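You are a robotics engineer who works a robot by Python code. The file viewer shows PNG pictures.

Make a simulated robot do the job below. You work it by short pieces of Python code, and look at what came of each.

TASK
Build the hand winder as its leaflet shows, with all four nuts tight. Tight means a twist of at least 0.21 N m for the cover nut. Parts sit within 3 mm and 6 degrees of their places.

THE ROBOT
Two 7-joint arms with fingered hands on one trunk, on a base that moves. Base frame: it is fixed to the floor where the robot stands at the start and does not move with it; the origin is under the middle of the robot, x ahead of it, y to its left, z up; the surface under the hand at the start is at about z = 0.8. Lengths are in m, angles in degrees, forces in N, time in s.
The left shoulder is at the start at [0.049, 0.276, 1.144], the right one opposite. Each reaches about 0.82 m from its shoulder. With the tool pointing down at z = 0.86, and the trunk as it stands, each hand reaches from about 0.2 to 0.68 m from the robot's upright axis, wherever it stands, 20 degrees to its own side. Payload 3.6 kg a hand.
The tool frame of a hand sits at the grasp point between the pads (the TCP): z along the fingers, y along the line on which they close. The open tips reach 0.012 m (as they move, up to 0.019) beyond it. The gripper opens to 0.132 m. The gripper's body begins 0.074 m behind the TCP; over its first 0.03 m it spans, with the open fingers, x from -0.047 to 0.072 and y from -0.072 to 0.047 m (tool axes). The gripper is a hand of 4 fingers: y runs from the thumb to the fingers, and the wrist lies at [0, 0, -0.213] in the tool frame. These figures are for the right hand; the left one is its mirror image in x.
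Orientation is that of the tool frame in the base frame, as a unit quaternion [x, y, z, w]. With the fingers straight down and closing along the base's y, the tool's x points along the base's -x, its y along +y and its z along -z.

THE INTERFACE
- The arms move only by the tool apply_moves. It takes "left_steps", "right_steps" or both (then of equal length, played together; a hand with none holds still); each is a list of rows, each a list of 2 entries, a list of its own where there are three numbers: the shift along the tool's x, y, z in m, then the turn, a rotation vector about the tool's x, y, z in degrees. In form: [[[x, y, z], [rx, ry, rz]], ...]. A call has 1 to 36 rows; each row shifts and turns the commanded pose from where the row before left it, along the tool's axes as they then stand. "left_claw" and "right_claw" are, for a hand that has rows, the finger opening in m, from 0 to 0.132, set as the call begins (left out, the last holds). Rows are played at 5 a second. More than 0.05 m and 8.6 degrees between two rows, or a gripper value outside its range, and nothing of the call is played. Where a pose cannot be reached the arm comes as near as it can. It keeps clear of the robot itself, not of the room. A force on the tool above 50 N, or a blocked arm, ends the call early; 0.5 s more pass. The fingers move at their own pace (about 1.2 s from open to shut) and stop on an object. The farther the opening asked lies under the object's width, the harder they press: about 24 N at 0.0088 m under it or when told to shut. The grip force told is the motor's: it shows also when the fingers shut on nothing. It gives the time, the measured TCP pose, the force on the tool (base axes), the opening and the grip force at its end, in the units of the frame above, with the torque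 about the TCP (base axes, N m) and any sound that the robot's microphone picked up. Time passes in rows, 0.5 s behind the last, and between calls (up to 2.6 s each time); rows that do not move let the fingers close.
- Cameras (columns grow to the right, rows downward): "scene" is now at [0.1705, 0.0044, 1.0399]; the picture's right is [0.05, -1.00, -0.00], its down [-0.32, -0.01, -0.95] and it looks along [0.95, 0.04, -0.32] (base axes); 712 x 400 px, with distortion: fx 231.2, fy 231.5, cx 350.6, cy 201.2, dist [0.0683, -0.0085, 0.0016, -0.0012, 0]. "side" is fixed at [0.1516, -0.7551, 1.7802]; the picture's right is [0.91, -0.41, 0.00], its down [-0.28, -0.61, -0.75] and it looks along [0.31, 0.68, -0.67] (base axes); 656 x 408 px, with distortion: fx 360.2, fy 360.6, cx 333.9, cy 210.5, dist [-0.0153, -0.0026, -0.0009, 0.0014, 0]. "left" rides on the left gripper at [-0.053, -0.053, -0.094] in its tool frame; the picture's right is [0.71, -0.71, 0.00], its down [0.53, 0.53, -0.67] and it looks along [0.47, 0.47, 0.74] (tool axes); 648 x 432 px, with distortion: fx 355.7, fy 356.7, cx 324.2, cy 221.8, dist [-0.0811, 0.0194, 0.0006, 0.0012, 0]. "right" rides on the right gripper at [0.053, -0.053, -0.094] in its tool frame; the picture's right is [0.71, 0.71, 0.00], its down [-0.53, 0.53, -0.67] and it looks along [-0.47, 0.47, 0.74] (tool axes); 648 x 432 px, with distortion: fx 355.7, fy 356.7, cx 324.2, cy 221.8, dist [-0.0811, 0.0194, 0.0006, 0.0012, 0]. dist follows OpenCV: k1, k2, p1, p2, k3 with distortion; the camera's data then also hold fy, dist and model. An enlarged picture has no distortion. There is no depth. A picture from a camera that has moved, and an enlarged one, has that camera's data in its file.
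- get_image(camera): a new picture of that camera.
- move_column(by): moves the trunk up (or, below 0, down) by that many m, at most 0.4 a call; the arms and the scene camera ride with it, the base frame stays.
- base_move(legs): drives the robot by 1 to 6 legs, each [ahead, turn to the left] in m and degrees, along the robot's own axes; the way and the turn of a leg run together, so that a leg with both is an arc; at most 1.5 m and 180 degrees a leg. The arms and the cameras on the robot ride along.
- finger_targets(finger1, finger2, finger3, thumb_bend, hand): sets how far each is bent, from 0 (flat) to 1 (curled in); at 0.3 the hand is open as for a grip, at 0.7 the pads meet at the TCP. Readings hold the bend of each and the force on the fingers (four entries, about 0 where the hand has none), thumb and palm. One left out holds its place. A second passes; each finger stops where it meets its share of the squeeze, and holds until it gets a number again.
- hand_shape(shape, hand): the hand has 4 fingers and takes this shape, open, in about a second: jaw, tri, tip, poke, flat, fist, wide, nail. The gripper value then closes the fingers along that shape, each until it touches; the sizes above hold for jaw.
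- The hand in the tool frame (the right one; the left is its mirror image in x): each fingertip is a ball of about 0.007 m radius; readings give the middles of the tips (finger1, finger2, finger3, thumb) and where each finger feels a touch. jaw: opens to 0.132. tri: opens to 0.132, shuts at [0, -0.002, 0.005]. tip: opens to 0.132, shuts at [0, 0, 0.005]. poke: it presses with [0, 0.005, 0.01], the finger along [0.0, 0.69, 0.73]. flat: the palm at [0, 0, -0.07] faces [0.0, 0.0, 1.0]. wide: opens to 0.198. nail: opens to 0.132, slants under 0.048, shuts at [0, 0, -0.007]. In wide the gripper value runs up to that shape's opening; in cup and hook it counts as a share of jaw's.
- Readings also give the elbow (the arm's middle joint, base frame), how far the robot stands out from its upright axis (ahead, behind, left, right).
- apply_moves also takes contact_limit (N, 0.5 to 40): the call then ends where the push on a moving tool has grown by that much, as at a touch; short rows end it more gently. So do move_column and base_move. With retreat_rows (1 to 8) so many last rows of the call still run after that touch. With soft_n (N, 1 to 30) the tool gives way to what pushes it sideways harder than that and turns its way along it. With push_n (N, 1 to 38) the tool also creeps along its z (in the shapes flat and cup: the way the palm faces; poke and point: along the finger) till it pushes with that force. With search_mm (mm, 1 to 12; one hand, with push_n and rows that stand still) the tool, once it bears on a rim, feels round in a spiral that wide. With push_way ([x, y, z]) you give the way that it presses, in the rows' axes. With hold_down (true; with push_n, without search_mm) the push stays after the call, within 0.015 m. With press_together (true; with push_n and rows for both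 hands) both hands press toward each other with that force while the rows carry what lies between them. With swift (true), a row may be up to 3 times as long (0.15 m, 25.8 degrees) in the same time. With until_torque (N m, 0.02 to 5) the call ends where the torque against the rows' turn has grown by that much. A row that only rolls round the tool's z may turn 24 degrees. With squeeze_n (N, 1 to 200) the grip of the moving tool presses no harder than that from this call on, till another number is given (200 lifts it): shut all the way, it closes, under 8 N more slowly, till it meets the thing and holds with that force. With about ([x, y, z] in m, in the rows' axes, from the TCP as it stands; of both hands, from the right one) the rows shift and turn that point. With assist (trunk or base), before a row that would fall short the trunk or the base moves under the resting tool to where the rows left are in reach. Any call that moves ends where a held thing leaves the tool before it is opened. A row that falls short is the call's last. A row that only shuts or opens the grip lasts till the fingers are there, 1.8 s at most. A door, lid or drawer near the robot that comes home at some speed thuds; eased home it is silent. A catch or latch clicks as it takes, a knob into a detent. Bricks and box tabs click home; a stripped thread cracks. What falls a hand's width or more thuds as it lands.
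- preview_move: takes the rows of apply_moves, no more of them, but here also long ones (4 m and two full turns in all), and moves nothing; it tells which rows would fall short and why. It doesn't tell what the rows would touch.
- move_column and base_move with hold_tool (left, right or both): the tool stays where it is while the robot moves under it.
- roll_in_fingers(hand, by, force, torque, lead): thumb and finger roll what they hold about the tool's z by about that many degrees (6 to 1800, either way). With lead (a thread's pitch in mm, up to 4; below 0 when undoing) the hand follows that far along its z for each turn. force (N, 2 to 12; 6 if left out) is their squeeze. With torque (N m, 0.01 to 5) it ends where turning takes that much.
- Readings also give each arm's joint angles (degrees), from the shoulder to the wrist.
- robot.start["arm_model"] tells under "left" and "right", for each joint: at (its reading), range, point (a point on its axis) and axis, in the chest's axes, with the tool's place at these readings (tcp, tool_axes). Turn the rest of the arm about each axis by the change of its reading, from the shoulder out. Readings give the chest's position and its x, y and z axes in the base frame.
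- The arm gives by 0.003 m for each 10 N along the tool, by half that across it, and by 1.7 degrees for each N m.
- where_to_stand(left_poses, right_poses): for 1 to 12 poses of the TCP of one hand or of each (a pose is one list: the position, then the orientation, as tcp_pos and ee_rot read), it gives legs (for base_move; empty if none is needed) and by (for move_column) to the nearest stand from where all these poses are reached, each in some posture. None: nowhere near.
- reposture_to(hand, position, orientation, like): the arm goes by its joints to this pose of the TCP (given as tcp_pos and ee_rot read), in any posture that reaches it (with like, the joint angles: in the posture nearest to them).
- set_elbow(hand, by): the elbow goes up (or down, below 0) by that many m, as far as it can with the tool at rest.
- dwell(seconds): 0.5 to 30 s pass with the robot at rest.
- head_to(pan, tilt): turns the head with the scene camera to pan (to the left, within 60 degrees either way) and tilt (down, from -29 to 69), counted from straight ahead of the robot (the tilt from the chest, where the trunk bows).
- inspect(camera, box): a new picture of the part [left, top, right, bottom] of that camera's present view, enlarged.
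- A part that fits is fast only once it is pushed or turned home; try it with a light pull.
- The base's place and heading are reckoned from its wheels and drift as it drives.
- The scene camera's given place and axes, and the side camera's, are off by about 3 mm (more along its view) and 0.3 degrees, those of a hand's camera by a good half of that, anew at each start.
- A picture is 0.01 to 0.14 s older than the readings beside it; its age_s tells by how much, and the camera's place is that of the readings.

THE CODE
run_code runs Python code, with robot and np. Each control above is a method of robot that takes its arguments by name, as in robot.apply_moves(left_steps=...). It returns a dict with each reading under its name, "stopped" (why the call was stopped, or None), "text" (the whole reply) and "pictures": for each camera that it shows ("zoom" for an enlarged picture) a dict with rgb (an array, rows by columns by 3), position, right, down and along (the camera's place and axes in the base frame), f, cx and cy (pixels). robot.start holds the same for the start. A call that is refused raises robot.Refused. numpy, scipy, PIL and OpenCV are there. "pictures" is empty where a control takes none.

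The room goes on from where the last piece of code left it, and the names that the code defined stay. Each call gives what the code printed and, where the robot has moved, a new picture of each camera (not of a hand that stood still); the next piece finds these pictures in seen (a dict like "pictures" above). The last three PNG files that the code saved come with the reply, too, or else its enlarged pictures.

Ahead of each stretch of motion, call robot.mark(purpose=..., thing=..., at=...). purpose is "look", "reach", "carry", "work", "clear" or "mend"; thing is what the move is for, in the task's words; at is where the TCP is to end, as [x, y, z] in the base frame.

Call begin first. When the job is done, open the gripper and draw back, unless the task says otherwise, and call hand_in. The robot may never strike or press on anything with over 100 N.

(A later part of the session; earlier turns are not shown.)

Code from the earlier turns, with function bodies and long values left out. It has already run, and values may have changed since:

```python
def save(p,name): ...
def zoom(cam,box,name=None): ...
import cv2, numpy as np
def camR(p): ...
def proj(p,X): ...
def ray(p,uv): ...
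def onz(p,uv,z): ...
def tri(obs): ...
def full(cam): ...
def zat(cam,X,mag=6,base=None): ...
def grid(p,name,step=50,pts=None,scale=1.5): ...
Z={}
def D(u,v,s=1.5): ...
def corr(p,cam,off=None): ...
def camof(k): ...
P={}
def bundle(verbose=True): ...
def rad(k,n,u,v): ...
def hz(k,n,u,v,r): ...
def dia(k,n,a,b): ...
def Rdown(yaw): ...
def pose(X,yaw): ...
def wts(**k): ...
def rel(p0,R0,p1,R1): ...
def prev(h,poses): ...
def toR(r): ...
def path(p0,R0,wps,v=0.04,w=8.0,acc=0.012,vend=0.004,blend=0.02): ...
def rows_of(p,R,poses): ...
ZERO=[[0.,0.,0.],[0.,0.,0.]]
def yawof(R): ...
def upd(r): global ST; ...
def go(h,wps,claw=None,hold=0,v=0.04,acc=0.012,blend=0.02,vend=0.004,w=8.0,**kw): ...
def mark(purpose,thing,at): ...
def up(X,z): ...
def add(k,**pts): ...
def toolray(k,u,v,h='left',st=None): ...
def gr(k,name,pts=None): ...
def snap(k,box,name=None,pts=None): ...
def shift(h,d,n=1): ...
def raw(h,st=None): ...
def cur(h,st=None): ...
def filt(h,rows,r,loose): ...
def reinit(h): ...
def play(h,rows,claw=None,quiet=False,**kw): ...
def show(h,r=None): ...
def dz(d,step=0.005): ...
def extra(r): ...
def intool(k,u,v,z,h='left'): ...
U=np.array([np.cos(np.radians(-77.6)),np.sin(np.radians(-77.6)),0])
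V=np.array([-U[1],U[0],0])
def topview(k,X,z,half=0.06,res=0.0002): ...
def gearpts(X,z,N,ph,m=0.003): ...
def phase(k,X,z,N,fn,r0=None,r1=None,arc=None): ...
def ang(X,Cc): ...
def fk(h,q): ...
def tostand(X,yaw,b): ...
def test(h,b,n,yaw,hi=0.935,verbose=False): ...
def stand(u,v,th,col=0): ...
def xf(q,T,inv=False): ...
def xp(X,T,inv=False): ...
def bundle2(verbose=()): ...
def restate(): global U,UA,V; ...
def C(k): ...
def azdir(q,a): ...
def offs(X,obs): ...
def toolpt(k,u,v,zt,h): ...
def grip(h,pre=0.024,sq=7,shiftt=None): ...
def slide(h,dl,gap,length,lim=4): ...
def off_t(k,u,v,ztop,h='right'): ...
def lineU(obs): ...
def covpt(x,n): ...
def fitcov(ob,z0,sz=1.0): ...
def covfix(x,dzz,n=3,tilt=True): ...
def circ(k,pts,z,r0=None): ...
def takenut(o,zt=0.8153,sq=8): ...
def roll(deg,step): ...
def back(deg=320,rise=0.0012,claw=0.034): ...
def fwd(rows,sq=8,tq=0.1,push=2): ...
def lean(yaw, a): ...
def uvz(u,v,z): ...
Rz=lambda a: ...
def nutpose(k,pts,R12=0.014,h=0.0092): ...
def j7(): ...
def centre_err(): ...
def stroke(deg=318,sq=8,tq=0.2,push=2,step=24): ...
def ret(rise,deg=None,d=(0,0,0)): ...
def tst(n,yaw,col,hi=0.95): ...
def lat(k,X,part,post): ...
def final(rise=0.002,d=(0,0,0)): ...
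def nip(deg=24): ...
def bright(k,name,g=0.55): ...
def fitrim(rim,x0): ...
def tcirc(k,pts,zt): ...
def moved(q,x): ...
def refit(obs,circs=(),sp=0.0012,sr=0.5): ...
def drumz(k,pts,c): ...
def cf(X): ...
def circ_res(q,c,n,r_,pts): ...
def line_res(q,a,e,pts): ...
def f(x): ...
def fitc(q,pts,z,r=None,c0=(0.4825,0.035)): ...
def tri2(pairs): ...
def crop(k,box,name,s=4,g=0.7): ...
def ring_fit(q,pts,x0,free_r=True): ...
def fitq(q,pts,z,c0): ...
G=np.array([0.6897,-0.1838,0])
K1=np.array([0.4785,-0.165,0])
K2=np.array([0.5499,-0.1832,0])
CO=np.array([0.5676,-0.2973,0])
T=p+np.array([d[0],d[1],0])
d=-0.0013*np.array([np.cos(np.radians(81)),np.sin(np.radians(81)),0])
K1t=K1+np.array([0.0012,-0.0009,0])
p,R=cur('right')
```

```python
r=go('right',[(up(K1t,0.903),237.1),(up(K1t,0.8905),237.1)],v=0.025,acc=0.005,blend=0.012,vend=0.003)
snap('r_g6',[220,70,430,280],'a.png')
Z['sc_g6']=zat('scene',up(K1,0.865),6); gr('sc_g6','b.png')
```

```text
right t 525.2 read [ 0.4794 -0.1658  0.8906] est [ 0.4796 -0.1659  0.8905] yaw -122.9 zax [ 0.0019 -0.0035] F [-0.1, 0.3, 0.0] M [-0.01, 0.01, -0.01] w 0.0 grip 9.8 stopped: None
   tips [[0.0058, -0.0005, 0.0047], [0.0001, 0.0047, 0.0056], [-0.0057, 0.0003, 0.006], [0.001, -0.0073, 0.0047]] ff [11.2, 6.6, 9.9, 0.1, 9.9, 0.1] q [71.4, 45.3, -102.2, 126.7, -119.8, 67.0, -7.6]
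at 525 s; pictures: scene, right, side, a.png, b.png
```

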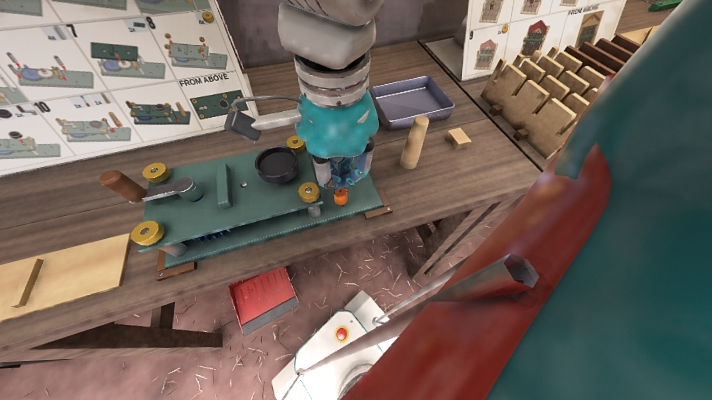

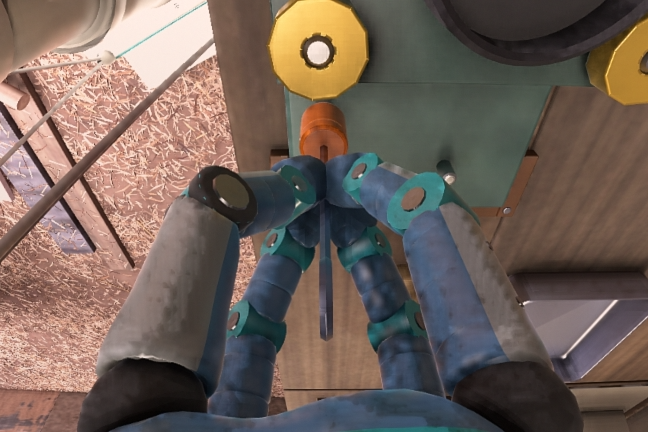

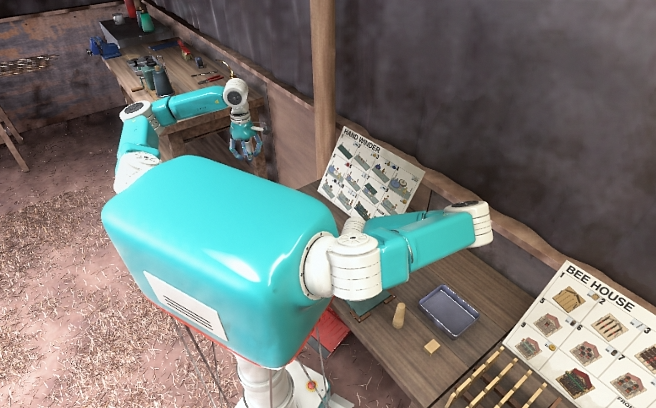

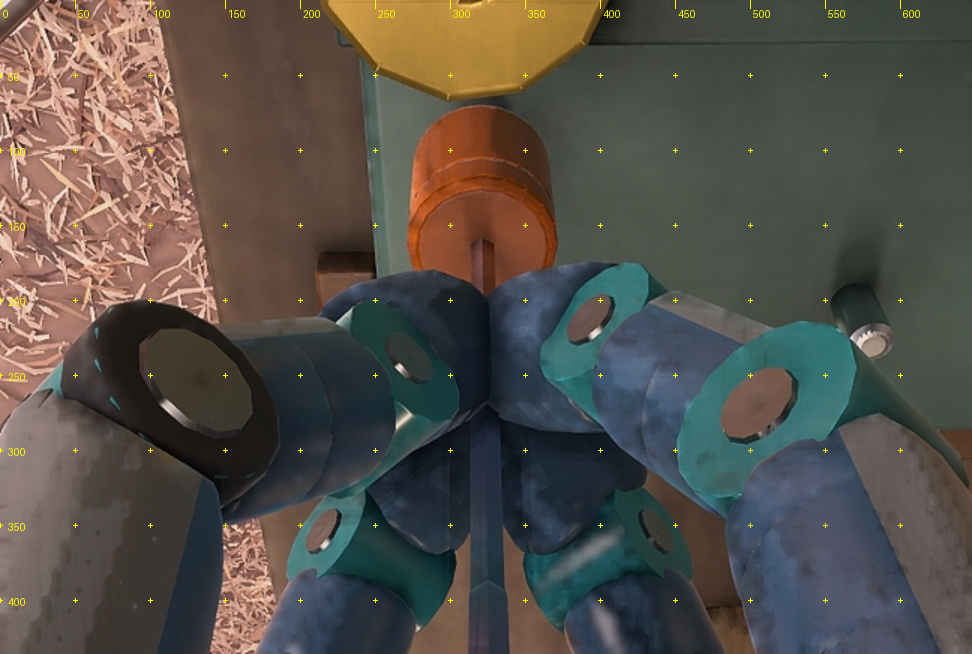

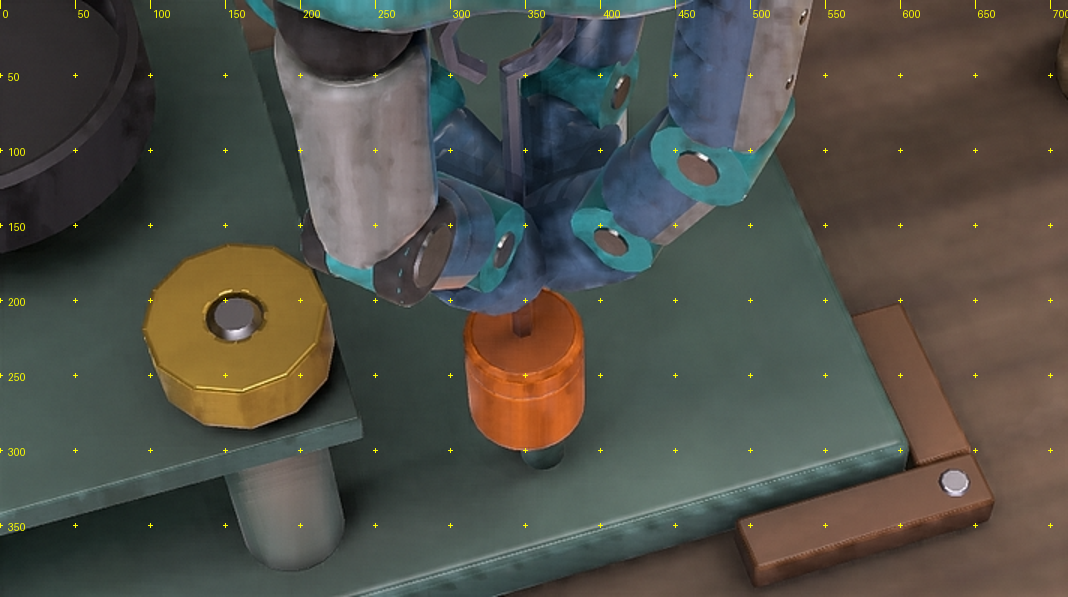

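```python
snap('r_g7',[276,66,384,138]); bright('r_g7','a.png',0.55)
snap('r_g8',[250,0,480,200]); gr('r_g8','b.png')
crop('sc_g6',[440,270,620,490],'c.png',5,0.6)
q=C('sc_g6')
print('pin base',fitq(q,[(521,452),(526,463),(534,468),(544,469),(555,465),(562,455)],0.8145,K1))
for z in (0.832,0.8335,0.835): print('guide bottom',z,fitq(q,[(470,410),(478,428),(495,442),(525,450),(555,444),(575,428),(583,408)],z,K1))
print('rod base',onz(q,D(522,332),0.8555),'PNR',onz(q,D(235,314),0.8825))
```

```text
pin base (array([ 0.4797, -0.1649,  0.0038]), np.float64(0.018469026461627718))
guide bottom 0.832 (array([ 0.4797, -0.1628,  0.01  ]), np.float64(0.10154454276644492))
guide bottom 0.8335 (array([ 0.4787, -0.1628,  0.01  ]), np.float64(0.10105076771106496))
guide bottom 0.835 (array([ 0.4778, -0.1628,  0.0099]), np.float64(0.10055708115904068))
rod base [ 0.4783 -0.1628  0.8555] PNR [ 0.4673 -0.1198  0.8825]
at 525 s; pictures: a.png, b.png, c.png
```

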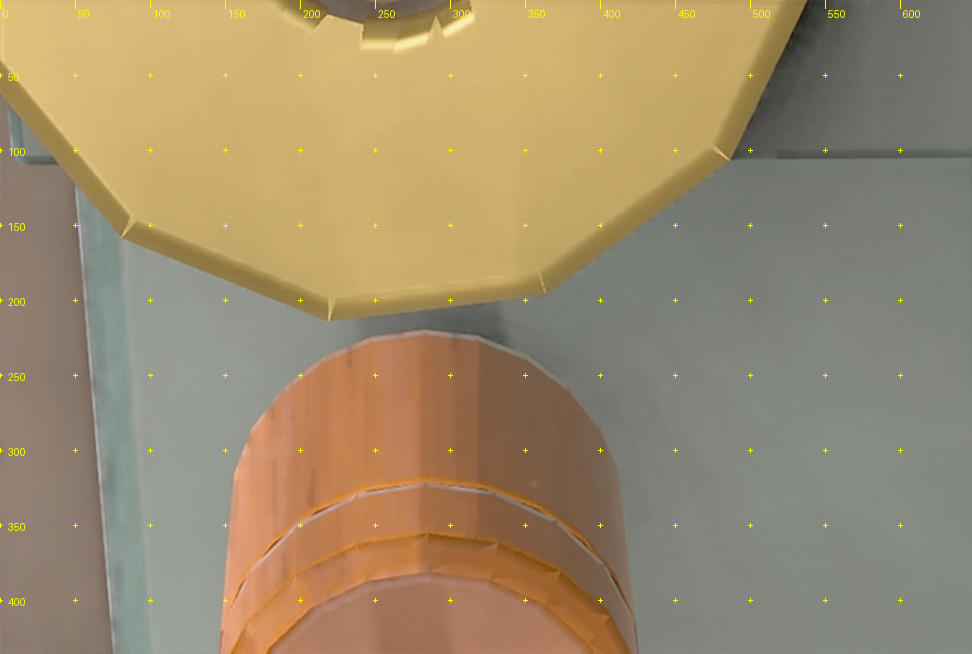

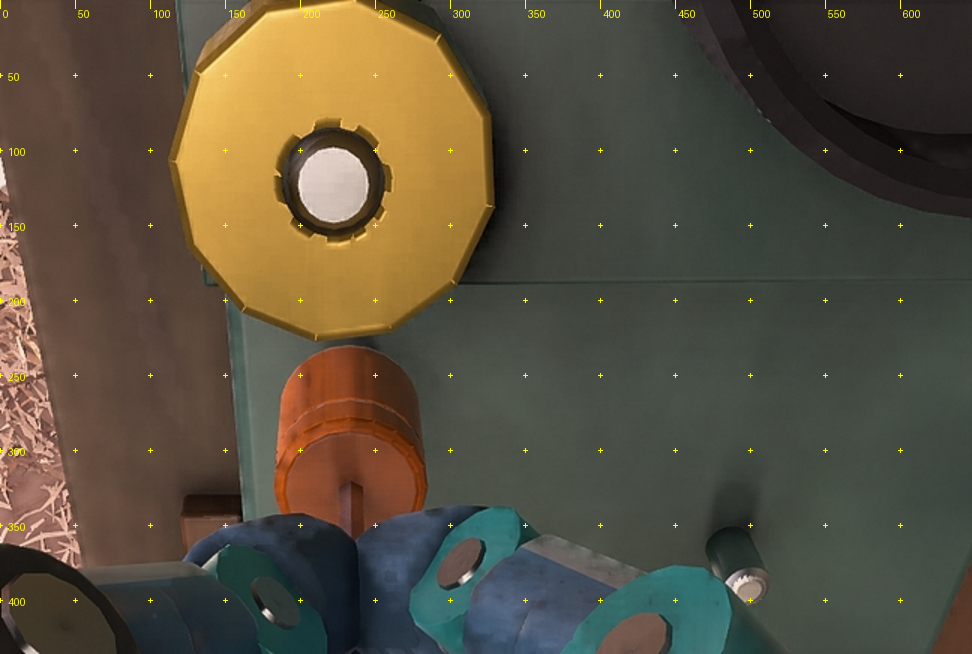

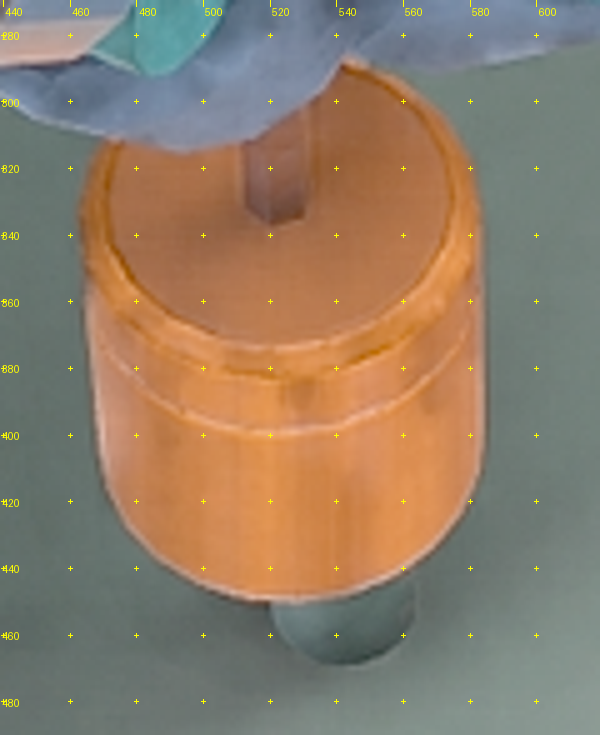

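```python
q=C('r_g8')
a=onz(q,D(333,185),0.8825); b=onz(q,D(748,588),0.8286)
def uv(X): return np.round([X@U*1e3,X@V*1e3],1)
print('PNR',uv(a),'K2',uv(b))
for z in (0.832,0.8335,0.835):
    c,e=fitq(q,[(280,415),(290,382),(310,359),(348,346),(385,356),(408,378),(420,412)],z,K1); print('bottom',z,uv(np.r_[c[:2],0]),c[2],e)
print('rod base',uv(onz(q,D(351,486),0.8555)))
qq=C('sc_c1'); print('scene: K1',uv(onz(qq,D(297,496),0.8286)),'K2',uv(onz(qq,D(335,318),0.8286)),'PNR',uv(onz(qq,D(127,442),0.8825)))
for k in ['K1','K2','PNR']: print(k,uv(np.array(P[k])))
q7=C('r_g7')
print('shadow',uv(onz(q7,D(430,315),0.8145)), 'plate edge',uv(onz(q,D(238,320),0.8145)),uv(onz(q,D(250,490),0.8145)))
```

```text
PNR [217.4 430.8] K2 [296.7 498.1]
bottom 0.832 [263.2 431.9] 0.010051101388456996 0.19508123353288373
bottom 0.8335 [262.5 431.9] 0.00995009133235595 0.19312073798785112
bottom 0.835 [261.7 431.9] 0.009849081248684444 0.19116023948145822
rod base [261.3 432. ]
scene: K1 [261.7 434.3] K2 [295.2 500.6] PNR [215.1 431.5]
K1 [261.6 433.3]
K2 [294.5 499.3]
PNR [214.7 431.1]
shadow [259.6 432.1] plate edge [256.4 414.9] [285.7 414.7]
at 525 s; pictures: none, as the robot has not moved
```

```python
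rows=shift('right',0.0021*U+0.0008*V+np.array([0,0,-0.002]),2)+shift('right',np.array([0,0,-0.004]),3)+shift('right',np.array([0,0,-0.015]),6)
r=play('right',rows,contact_limit=3)
snap('r_g9',[220,70,430,280],'a.png')
Z['sc_g9']=zat('scene',up(K1,0.865),6); gr('sc_g9','b.png')
```

```text
>> heard: snap
   >> stopped in row 11 (right hand): the force on the tool changed by as much as was asked; the commanded pose now lies on the row's line, as far along as the tool got
right t 528.2 read [ 0.4807 -0.1672  0.8706] est [ 0.4807 -0.1673  0.8706] yaw -122.9 zax [ 0.001  -0.0018] F [-1.4, 1.2, 2.5] M [0.02, -0.01, 0.0] w 0.0 grip 10.2 stopped: stopped in row 11 (right hand): the force on the tool changed by as much as was asked; the commanded pose now lies on the row's line, as far along as the tool got
   tips [[0.0036, 0.0005, 0.004], [0.0004, 0.0042, 0.0047], [-0.0036, -0.0001, 0.0039], [0.0003, -0.0027, 0.0028]] ff [14.4, 0.0, 12.1, 0.0, 10.9, 0.0] q [69.1, 44.3, -103.3, 124.3, -122.4, 65.9, -8.1]
at 528 s; pictures: scene, right, side, a.png, b.png
```

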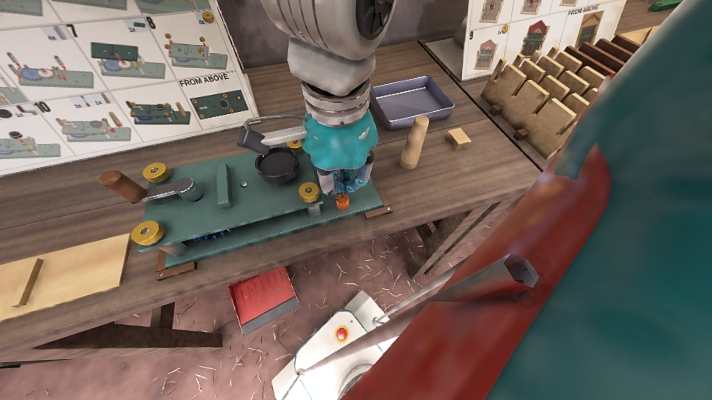

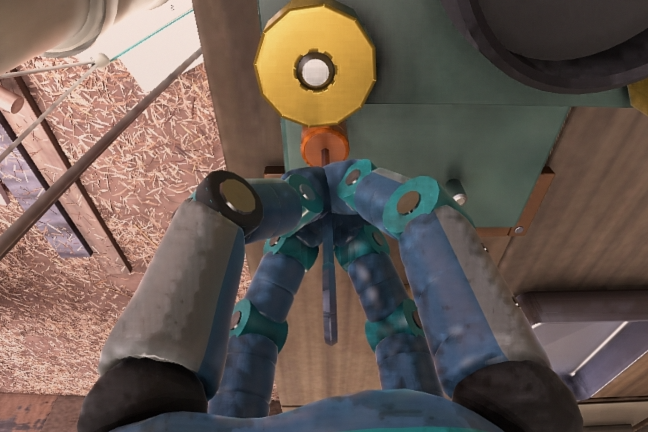

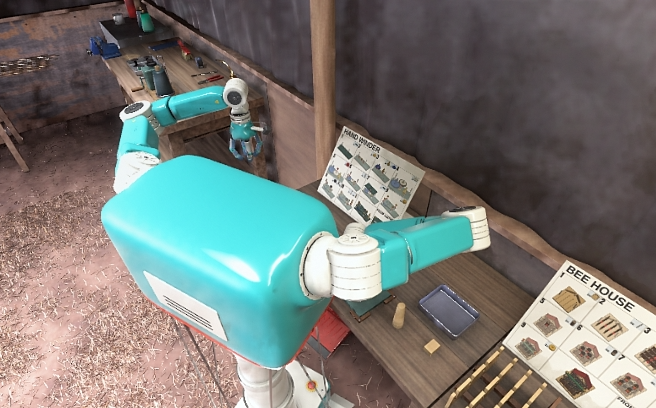

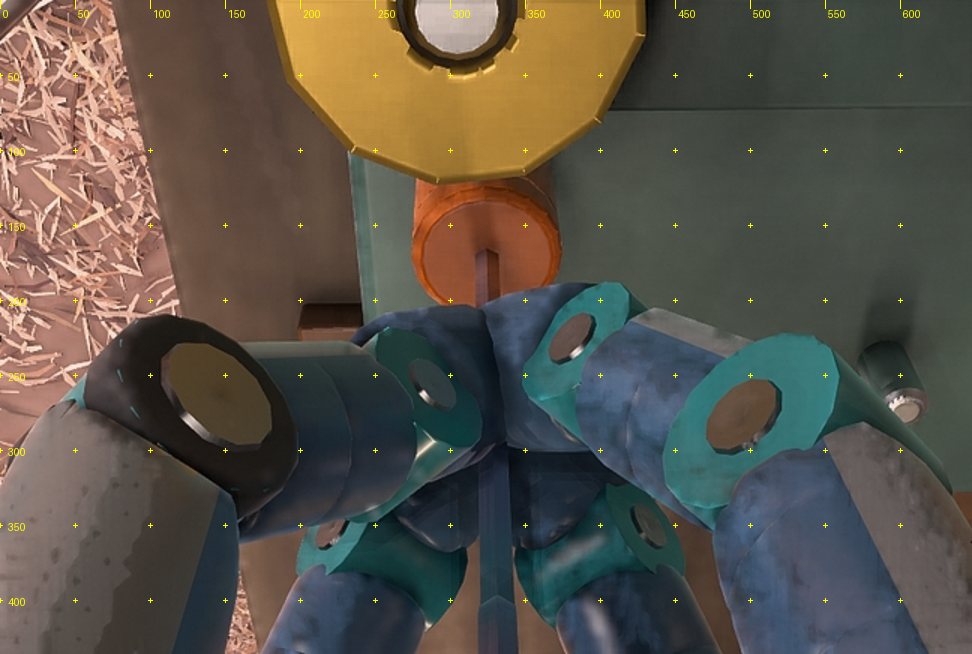

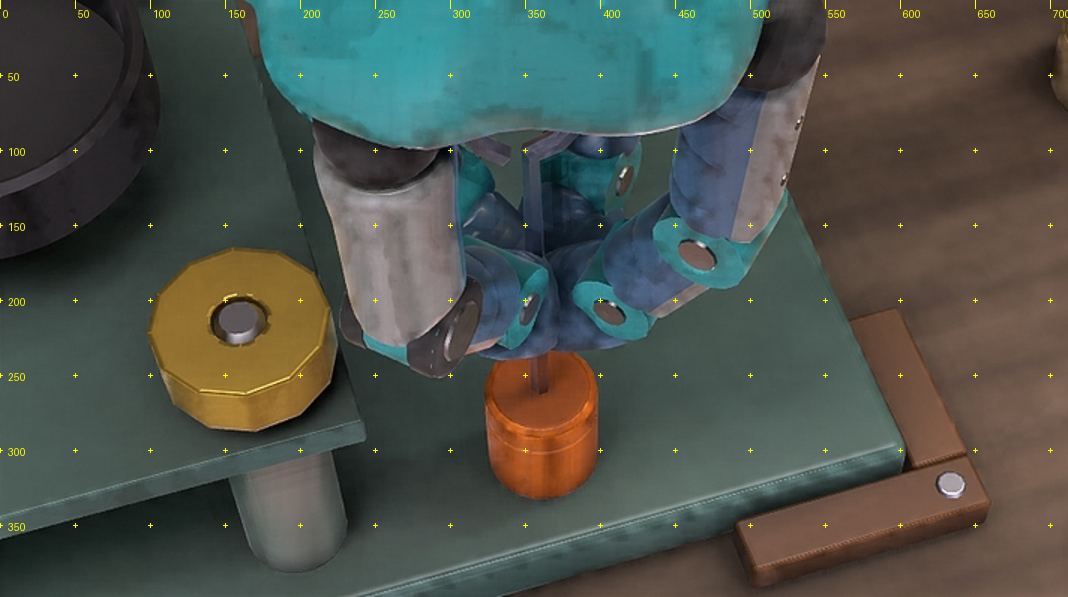

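```python
q=C('sc_g9')
c,e=fitq(q,[(490,462),(498,479),(515,492),(543,499),(570,493),(588,479),(596,460)],0.8145,K1); print('bottom at plate level',c,e)
assert np.linalg.norm(c[:2]-np.array([0.4797,-0.1649]))<0.0015
p,R=cur('right')
mark('clear','thread guide',up(p,0.945))
r=play('right',[ZERO,ZERO,ZERO],claw=0.026)
if not r['stopped']:
    p,R=cur('right'); Ct=CO+np.array([0.002,-0.0015,0])
    r=go('right',[(up(p,0.90),R)],v=0.015,acc=0.005,vend=0.008,quiet=True)
    mark('reach','wooden cone',up(Ct,0.87))
    r=go('right',[(up(p,0.953),R),(up(Ct,0.953),211),(up(Ct,0.922),211)],claw=0.038,v=0.03,acc=0.008,blend=0.014)
snap('r_c2',[220,70,430,280],'a.png')
Z['sc_c2']=zat('scene',up(CO,0.88),5); gr('sc_c2','b.png')
Z['sc_g10']=zat('scene',up(K1,0.865),5); gr('sc_g10','c.png')
```

```text
bottom at plate level [ 0.48   -0.1651  0.0099] 0.11742132062913212
right t 529.8 read [ 0.4807 -0.1671  0.8689] est [ 0.4807 -0.1672  0.8697] yaw -122.9 zax [ 0.0019 -0.0035] F [0.4, 0.2, -0.9] M [-0.03, 0.02, -0.01] w 0.025 grip 0.0 stopped: None
   tips [[0.02, 0.0005, 0.005], [-0.0005, 0.0193, 0.0051], [-0.0198, 0.0003, 0.0051], [0.0, -0.0205, 0.0061]] ff [0.0, 0.0, 0.0, 0.1, 0.0, 0.1] q [69.0, 44.3, -103.4, 124.2, -122.4, 65.8, -8.2]
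right t 533.6 read [ 0.5693 -0.2977  0.9218] est [ 0.5695 -0.2983  0.9219] yaw -148.9 zax [-0.0011  0.0039] F [0.3, -1.3, -0.4] M [0.0, 0.01, 0.02] w 0.0365 grip 0.1 stopped: None
   tips [[0.0248, 0.0009, 0.0053], [-0.0003, 0.0258, 0.0048], [-0.0262, 0.0004, 0.005], [0.0001, -0.025, 0.0063]] ff [0.1, 0.0, 0.0, 0.1, 0.0, 0.1] q [66.1, 79.8, -102.2, 135.3, -118.5, 58.4, -7.9]
at 534 s; pictures: scene, right, side, a.png, b.png, c.png
```

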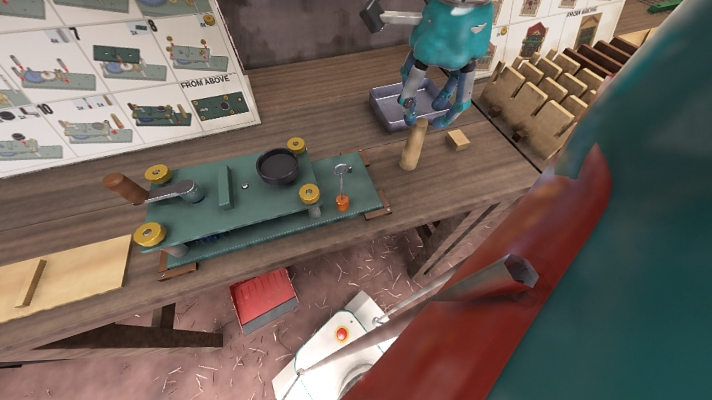

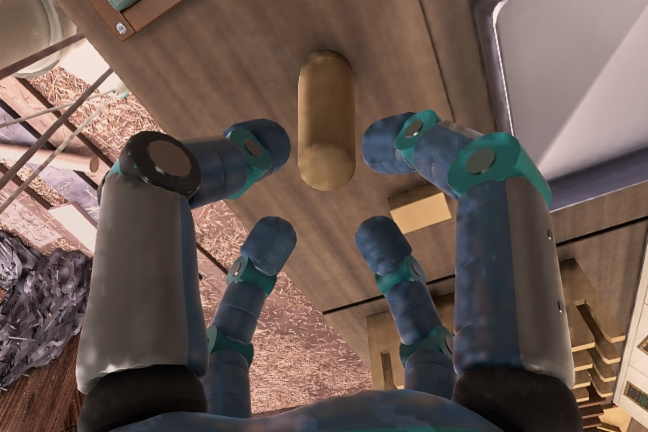

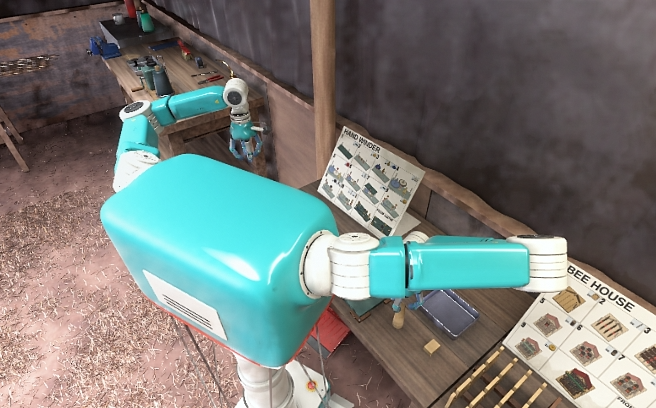

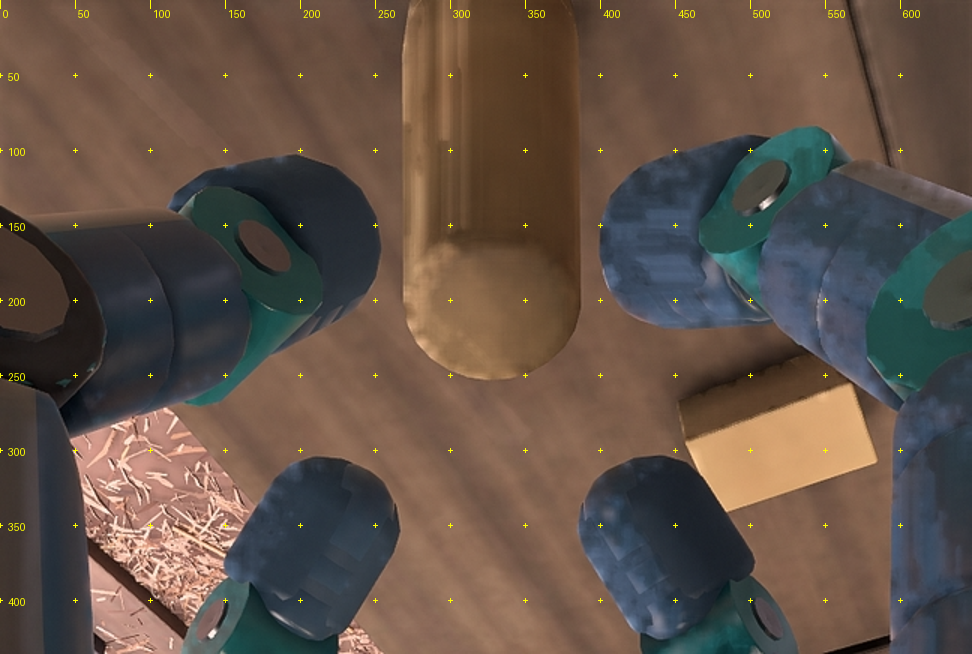

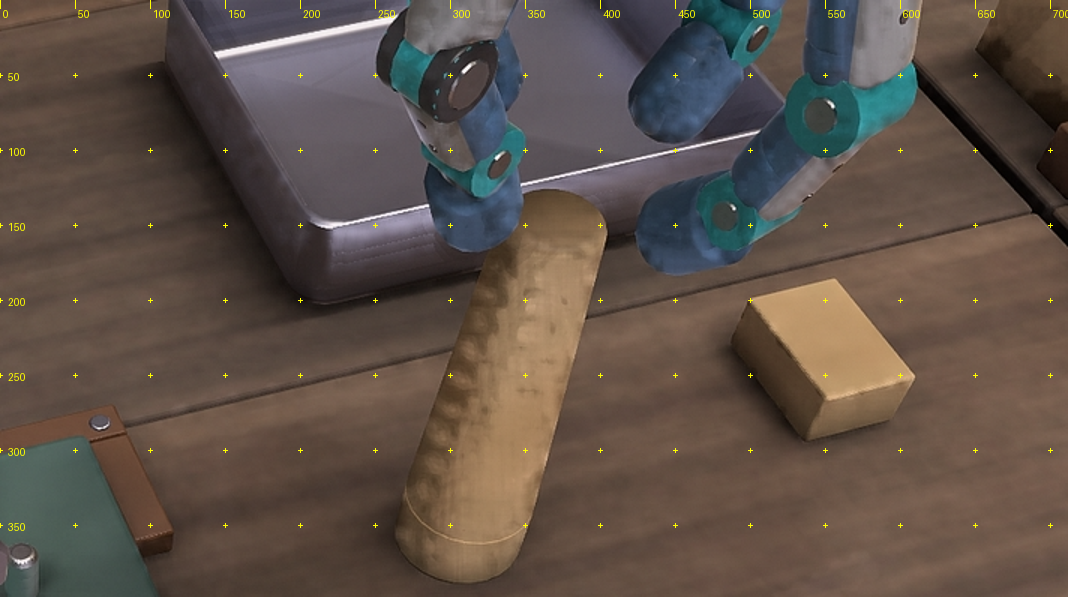

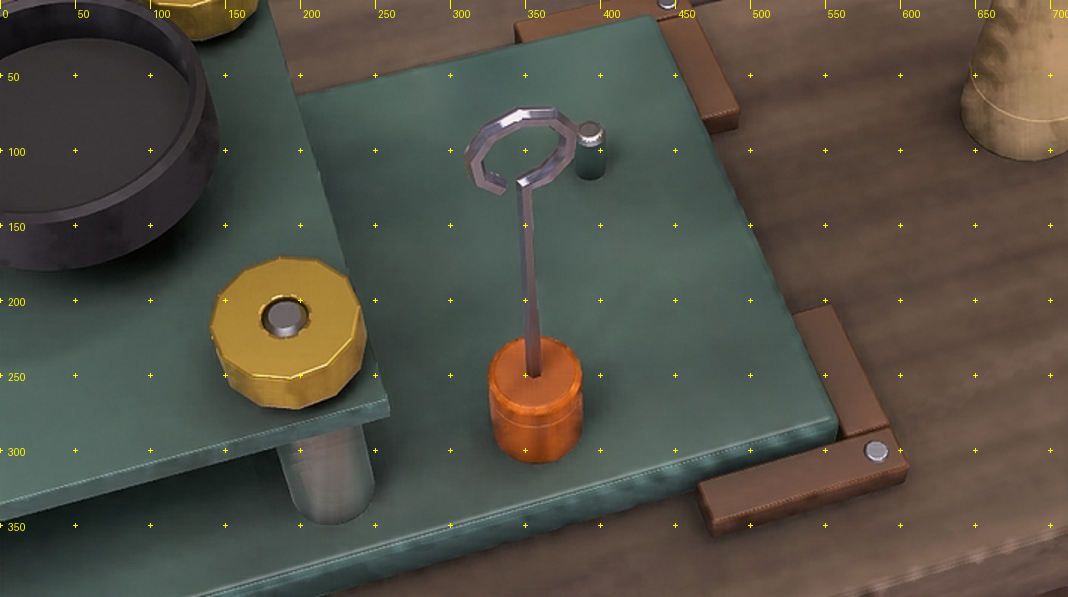

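```python
zt=cur('right')[0][2]-0.8996
print(tcirc('r_c2',[(404,305),(413,340),(445,369),(492,380),(540,368),(572,338),(581,305)],zt),zt)
print(ring_fit(C('sc_g10'),[(520,116),(548,113),(567,125),(570,150),(552,170),(523,184),(492,128),(474,153),(477,178),(502,190)],(523,150,0.9095)))
```

```text
(array([-0.    ,  0.0007,  0.0109]), np.float64(5.722463179767302e-05)) 0.022312299940363656
(array([521.8566, 151.3621]), np.float64(-74.85541390599538), array([0.0093]), np.float64(1.9828498273856294))
at 534 s; pictures: none, as the robot has not moved
```

```python
p,R=cur('right')
d=R.apply([0.0,0.0006,0]); T=p+np.array([d[0],d[1],0])
r=go('right',[(up(T,0.872),211)],v=0.015,acc=0.005,quiet=True)
snap('r_c3',[220,70,430,280],'a.png')
if not r['stopped']:
    r=play('right',[ZERO]*5,claw=0.0,squeeze_n=12)
snap('r_c4',[220,70,430,280],'b.png')
Z['sc_c4']=zat('scene',up(CO,0.86),5); gr('sc_c4','c.png')
```

```text
right t 536.6 read [ 0.5686 -0.3006  0.8731] est [ 0.5692 -0.2997  0.8725] yaw -148.9 zax [-0.0011  0.0039] F [0.3, -0.5, 0.1] M [0.0, 0.02, -0.02] w 0.0197 grip 8.7 stopped: None
   tips [[0.0176, 0.0004, 0.0051], [0.0005, 0.019, 0.0063], [-0.0162, -0.0003, 0.0044], [0.0001, -0.0161, 0.0047]] ff [7.2, 8.4, 6.9, 0.1, 8.2, 0.0] q [59.7, 74.7, -103.1, 129.1, -125.3, 55.2, -6.3]
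at 537 s; pictures: scene, right, side, a.png, b.png, c.png
```

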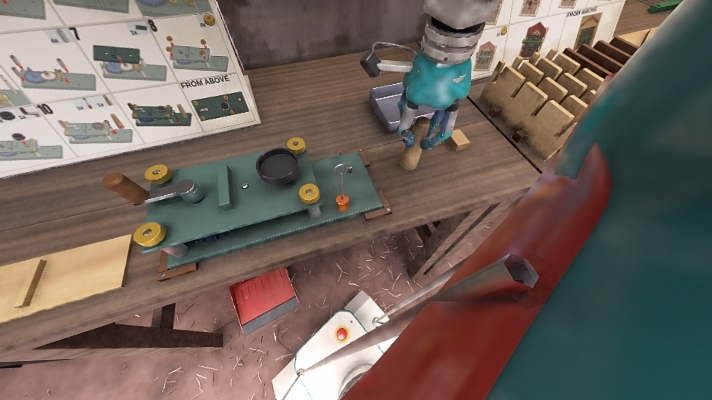

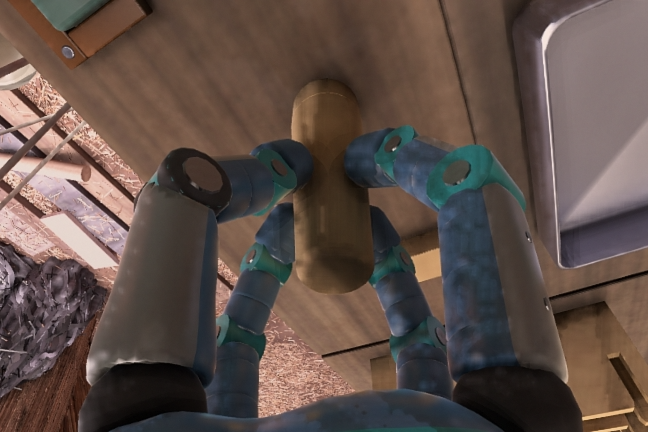

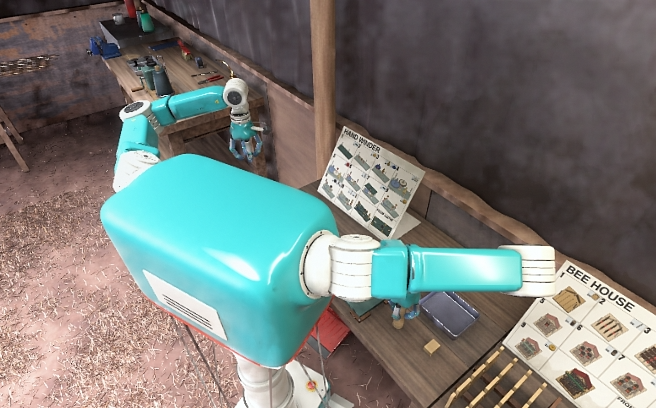

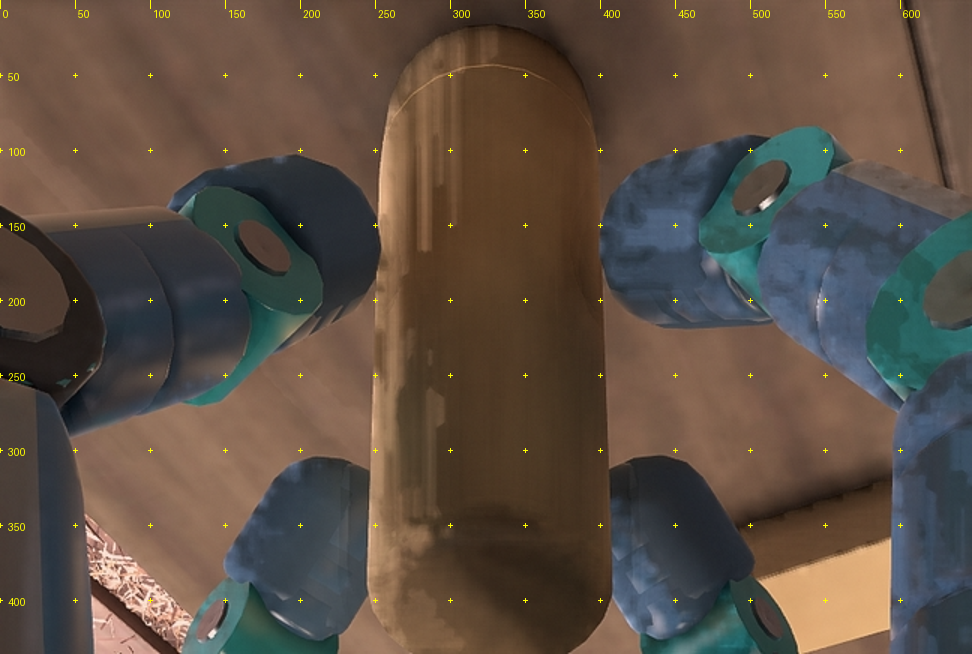

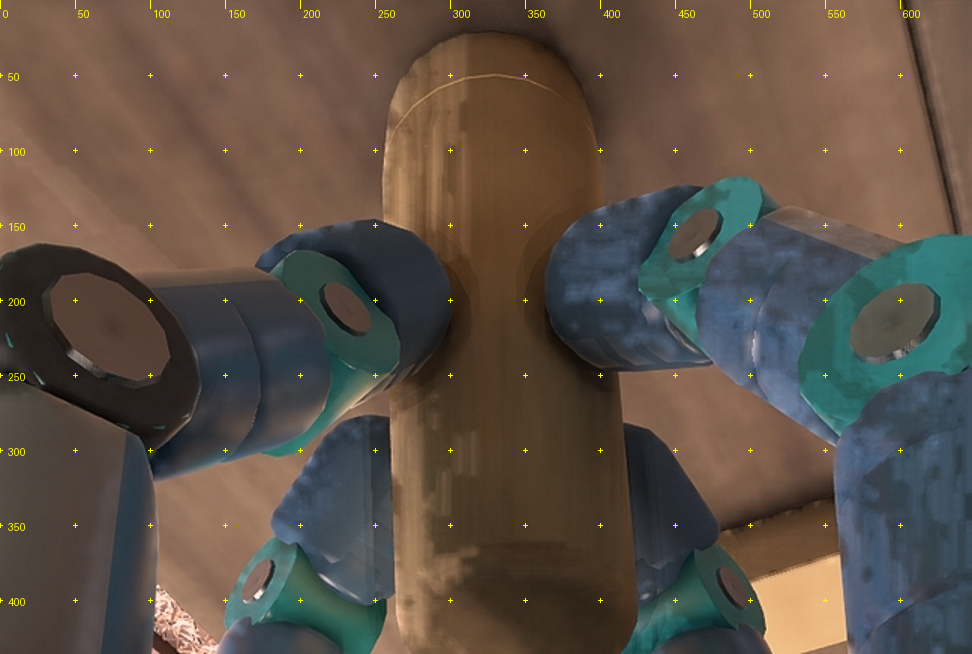

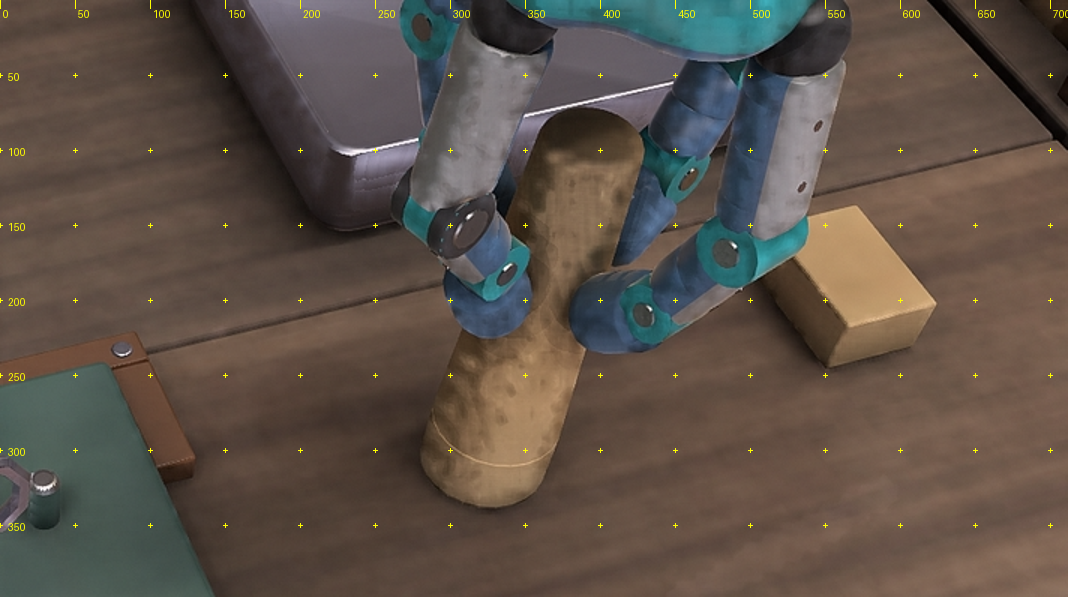

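```python
K2t=K2+np.array([0.0015,-0.0012,0])
mark('carry','wooden cone',up(K2t,0.8855))
p,R=cur('right')
r=go('right',[(up(p,0.917),211),(up(K2t,0.917),211),(up(K2t,0.9065),211)],v=0.02,acc=0.004,blend=0.012,vend=0.003)
snap('r_c5',[220,40,430,320],'a.png')
Z['sc_c5']=zat('scene',up(K2,0.865),5); gr('sc_c5','b.png')
Z['sd_c5']=zat('side',up(K2,0.865),6); gr('sd_c5','c.png')
```

```text
right t 539.9 read [ 0.5515 -0.1836  0.9055] est [ 0.5514 -0.1841  0.9062] yaw -148.9 zax [-0.0011  0.0039] F [0.0, 0.5, -0.8] M [0.0, -0.04, 0.0] w 0.0196 grip 8.5 stopped: None
   tips [[0.0176, 0.0004, 0.0051], [-0.0004, 0.0177, 0.005], [-0.0162, -0.0003, 0.0044], [0.0001, -0.0161, 0.0047]] ff [7.4, 9.3, 7.0, 0.0, 8.5, 0.1] q [68.9, 57.5, -96.5, 123.4, -113.6, 65.1, 0.9]
at 540 s; pictures: scene, right, side, a.png, b.png, c.png
```

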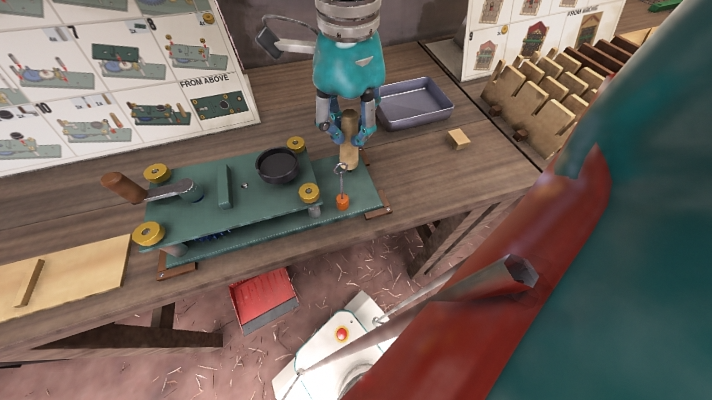

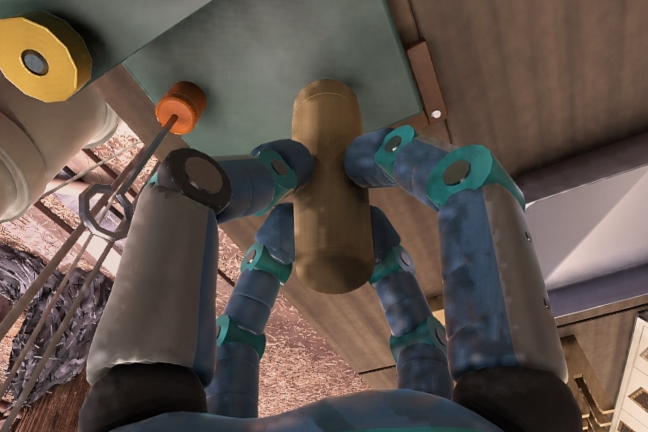

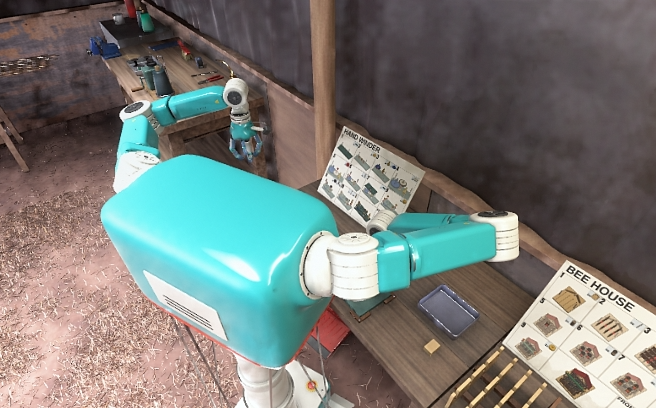

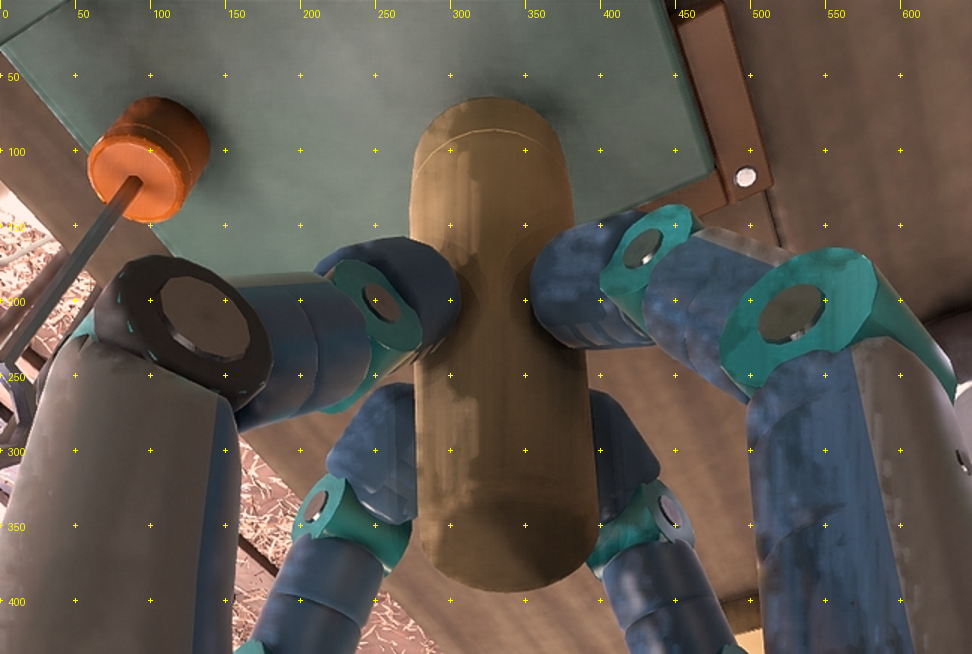

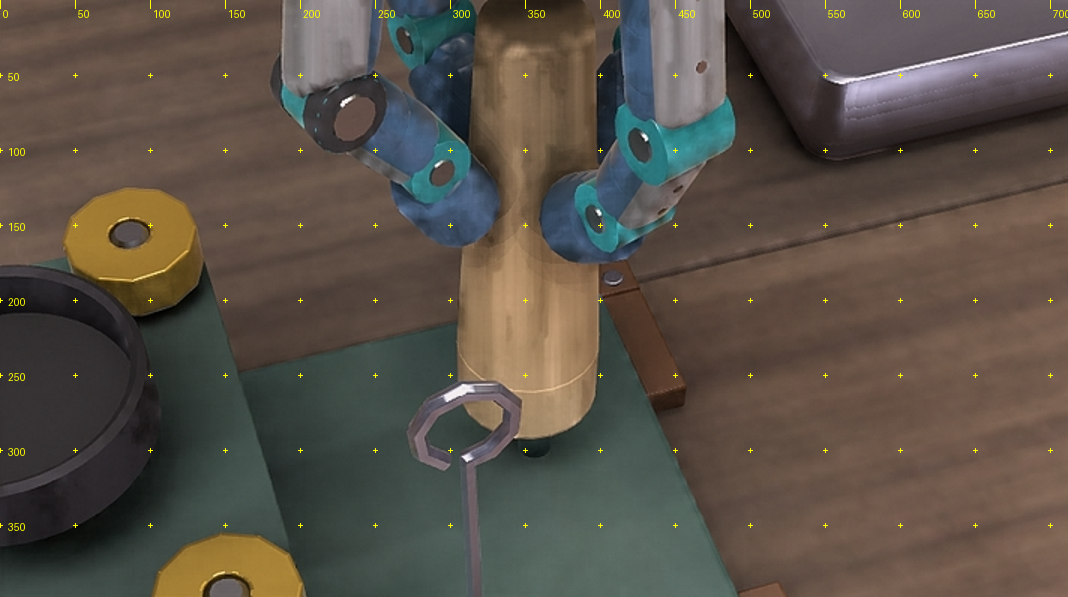

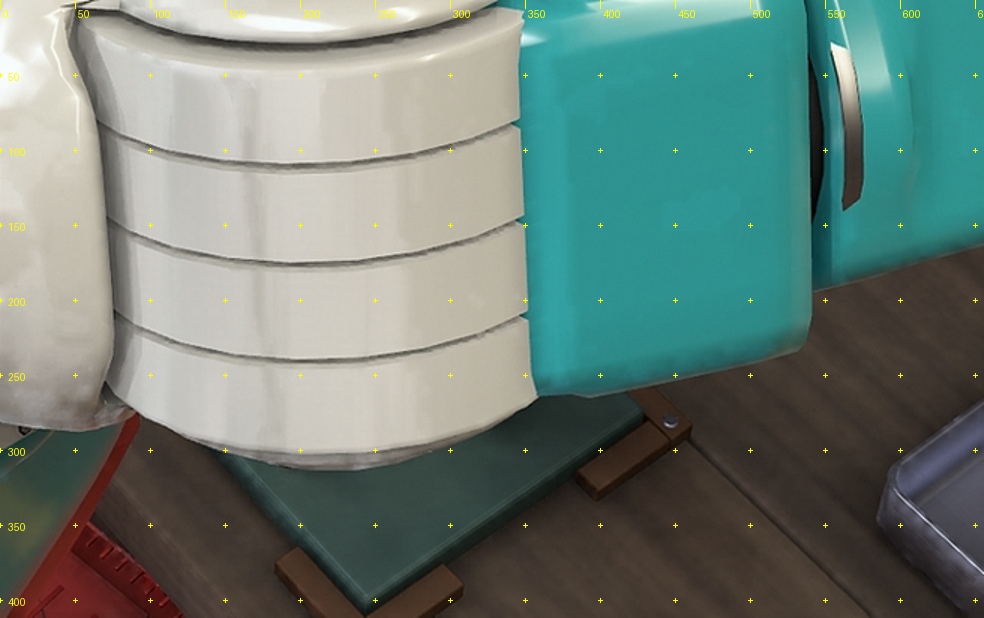

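```python
q=C('sc_c5')
crop('sc_c5',[440,330,620,480],'a.png',6,0.6)
print('pin base',fitq(q,[(520,445),(524,453),(535,458),(545,454),(550,445)],0.8145,K2),onz(q,D(535,446),0.8145))
for z in (0.834,0.8355,0.837): print('cone foot',z,fitq(q,[(461,398),(475,421),(527,439),(560,433),(583,417),(595,395)],z,K2))
print('top',onz(q,D(533,22),0.934), 'PFR',onz(q,D(130,234),0.8825),'RFR',onz(q,D(613,277),0.8091))
q=C('r_c5')
for z in (0.834,0.8355,0.837): print('hand foot',z,fitq(q,[(416,146),(430,121),(460,102),(492,96),(525,102),(552,121),(565,146)],z,K2))
print('hand top',fitq(q,[(418,535),(430,565),(460,586),(505,593),(550,586),(585,565),(598,535)],0.934,K2))
print('hand guide rod',onz(q,D(135,181),0.8365),'guide bottom',fitq(q,[(118,118),(130,104),(158,96),(185,103),(203,120),(210,143)],0.8145,K1),'RFR',onz(q,D(745,176),0.8091))
print(P['RFR'])
```

```text
pin base (array([ 0.5547, -0.1825,  0.0036]), np.float64(0.16538774477807636)) [ 0.5546 -0.1825  0.8145]
cone foot 0.834 (array([ 0.5567, -0.1811,  0.0159]), np.float64(0.08324498514017745))
cone foot 0.8355 (array([ 0.5554, -0.1809,  0.0158]), np.float64(0.08283979912704353))
cone foot 0.837 (array([ 0.554 , -0.1808,  0.0157]), np.float64(0.08243461436159907))
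top [ 0.5567 -0.1828  0.934 ] PFR [ 0.5641 -0.0988  0.8825] RFR [ 0.6136 -0.2088  0.8091]
hand foot 0.834 (array([ 0.5498, -0.186 ,  0.0167]), np.float64(0.20393114323236095))
hand foot 0.8355 (array([ 0.55  , -0.1853,  0.0166]), np.float64(0.20205847715099728))
hand foot 0.837 (array([ 0.5501, -0.1846,  0.0164]), np.float64(0.2001858145817062))
hand top (array([ 0.5516, -0.1859,  0.0107]), np.float64(0.16018536698465813))
hand guide rod [ 0.4778 -0.168   0.8365] guide bottom (array([ 0.4775, -0.1684,  0.0104]), np.float64(0.3469026968305512)) RFR [ 0.6071 -0.2119  0.8091]
[ 0.6084 -0.2097  0.8091]
at 540 s; pictures: a.png
```

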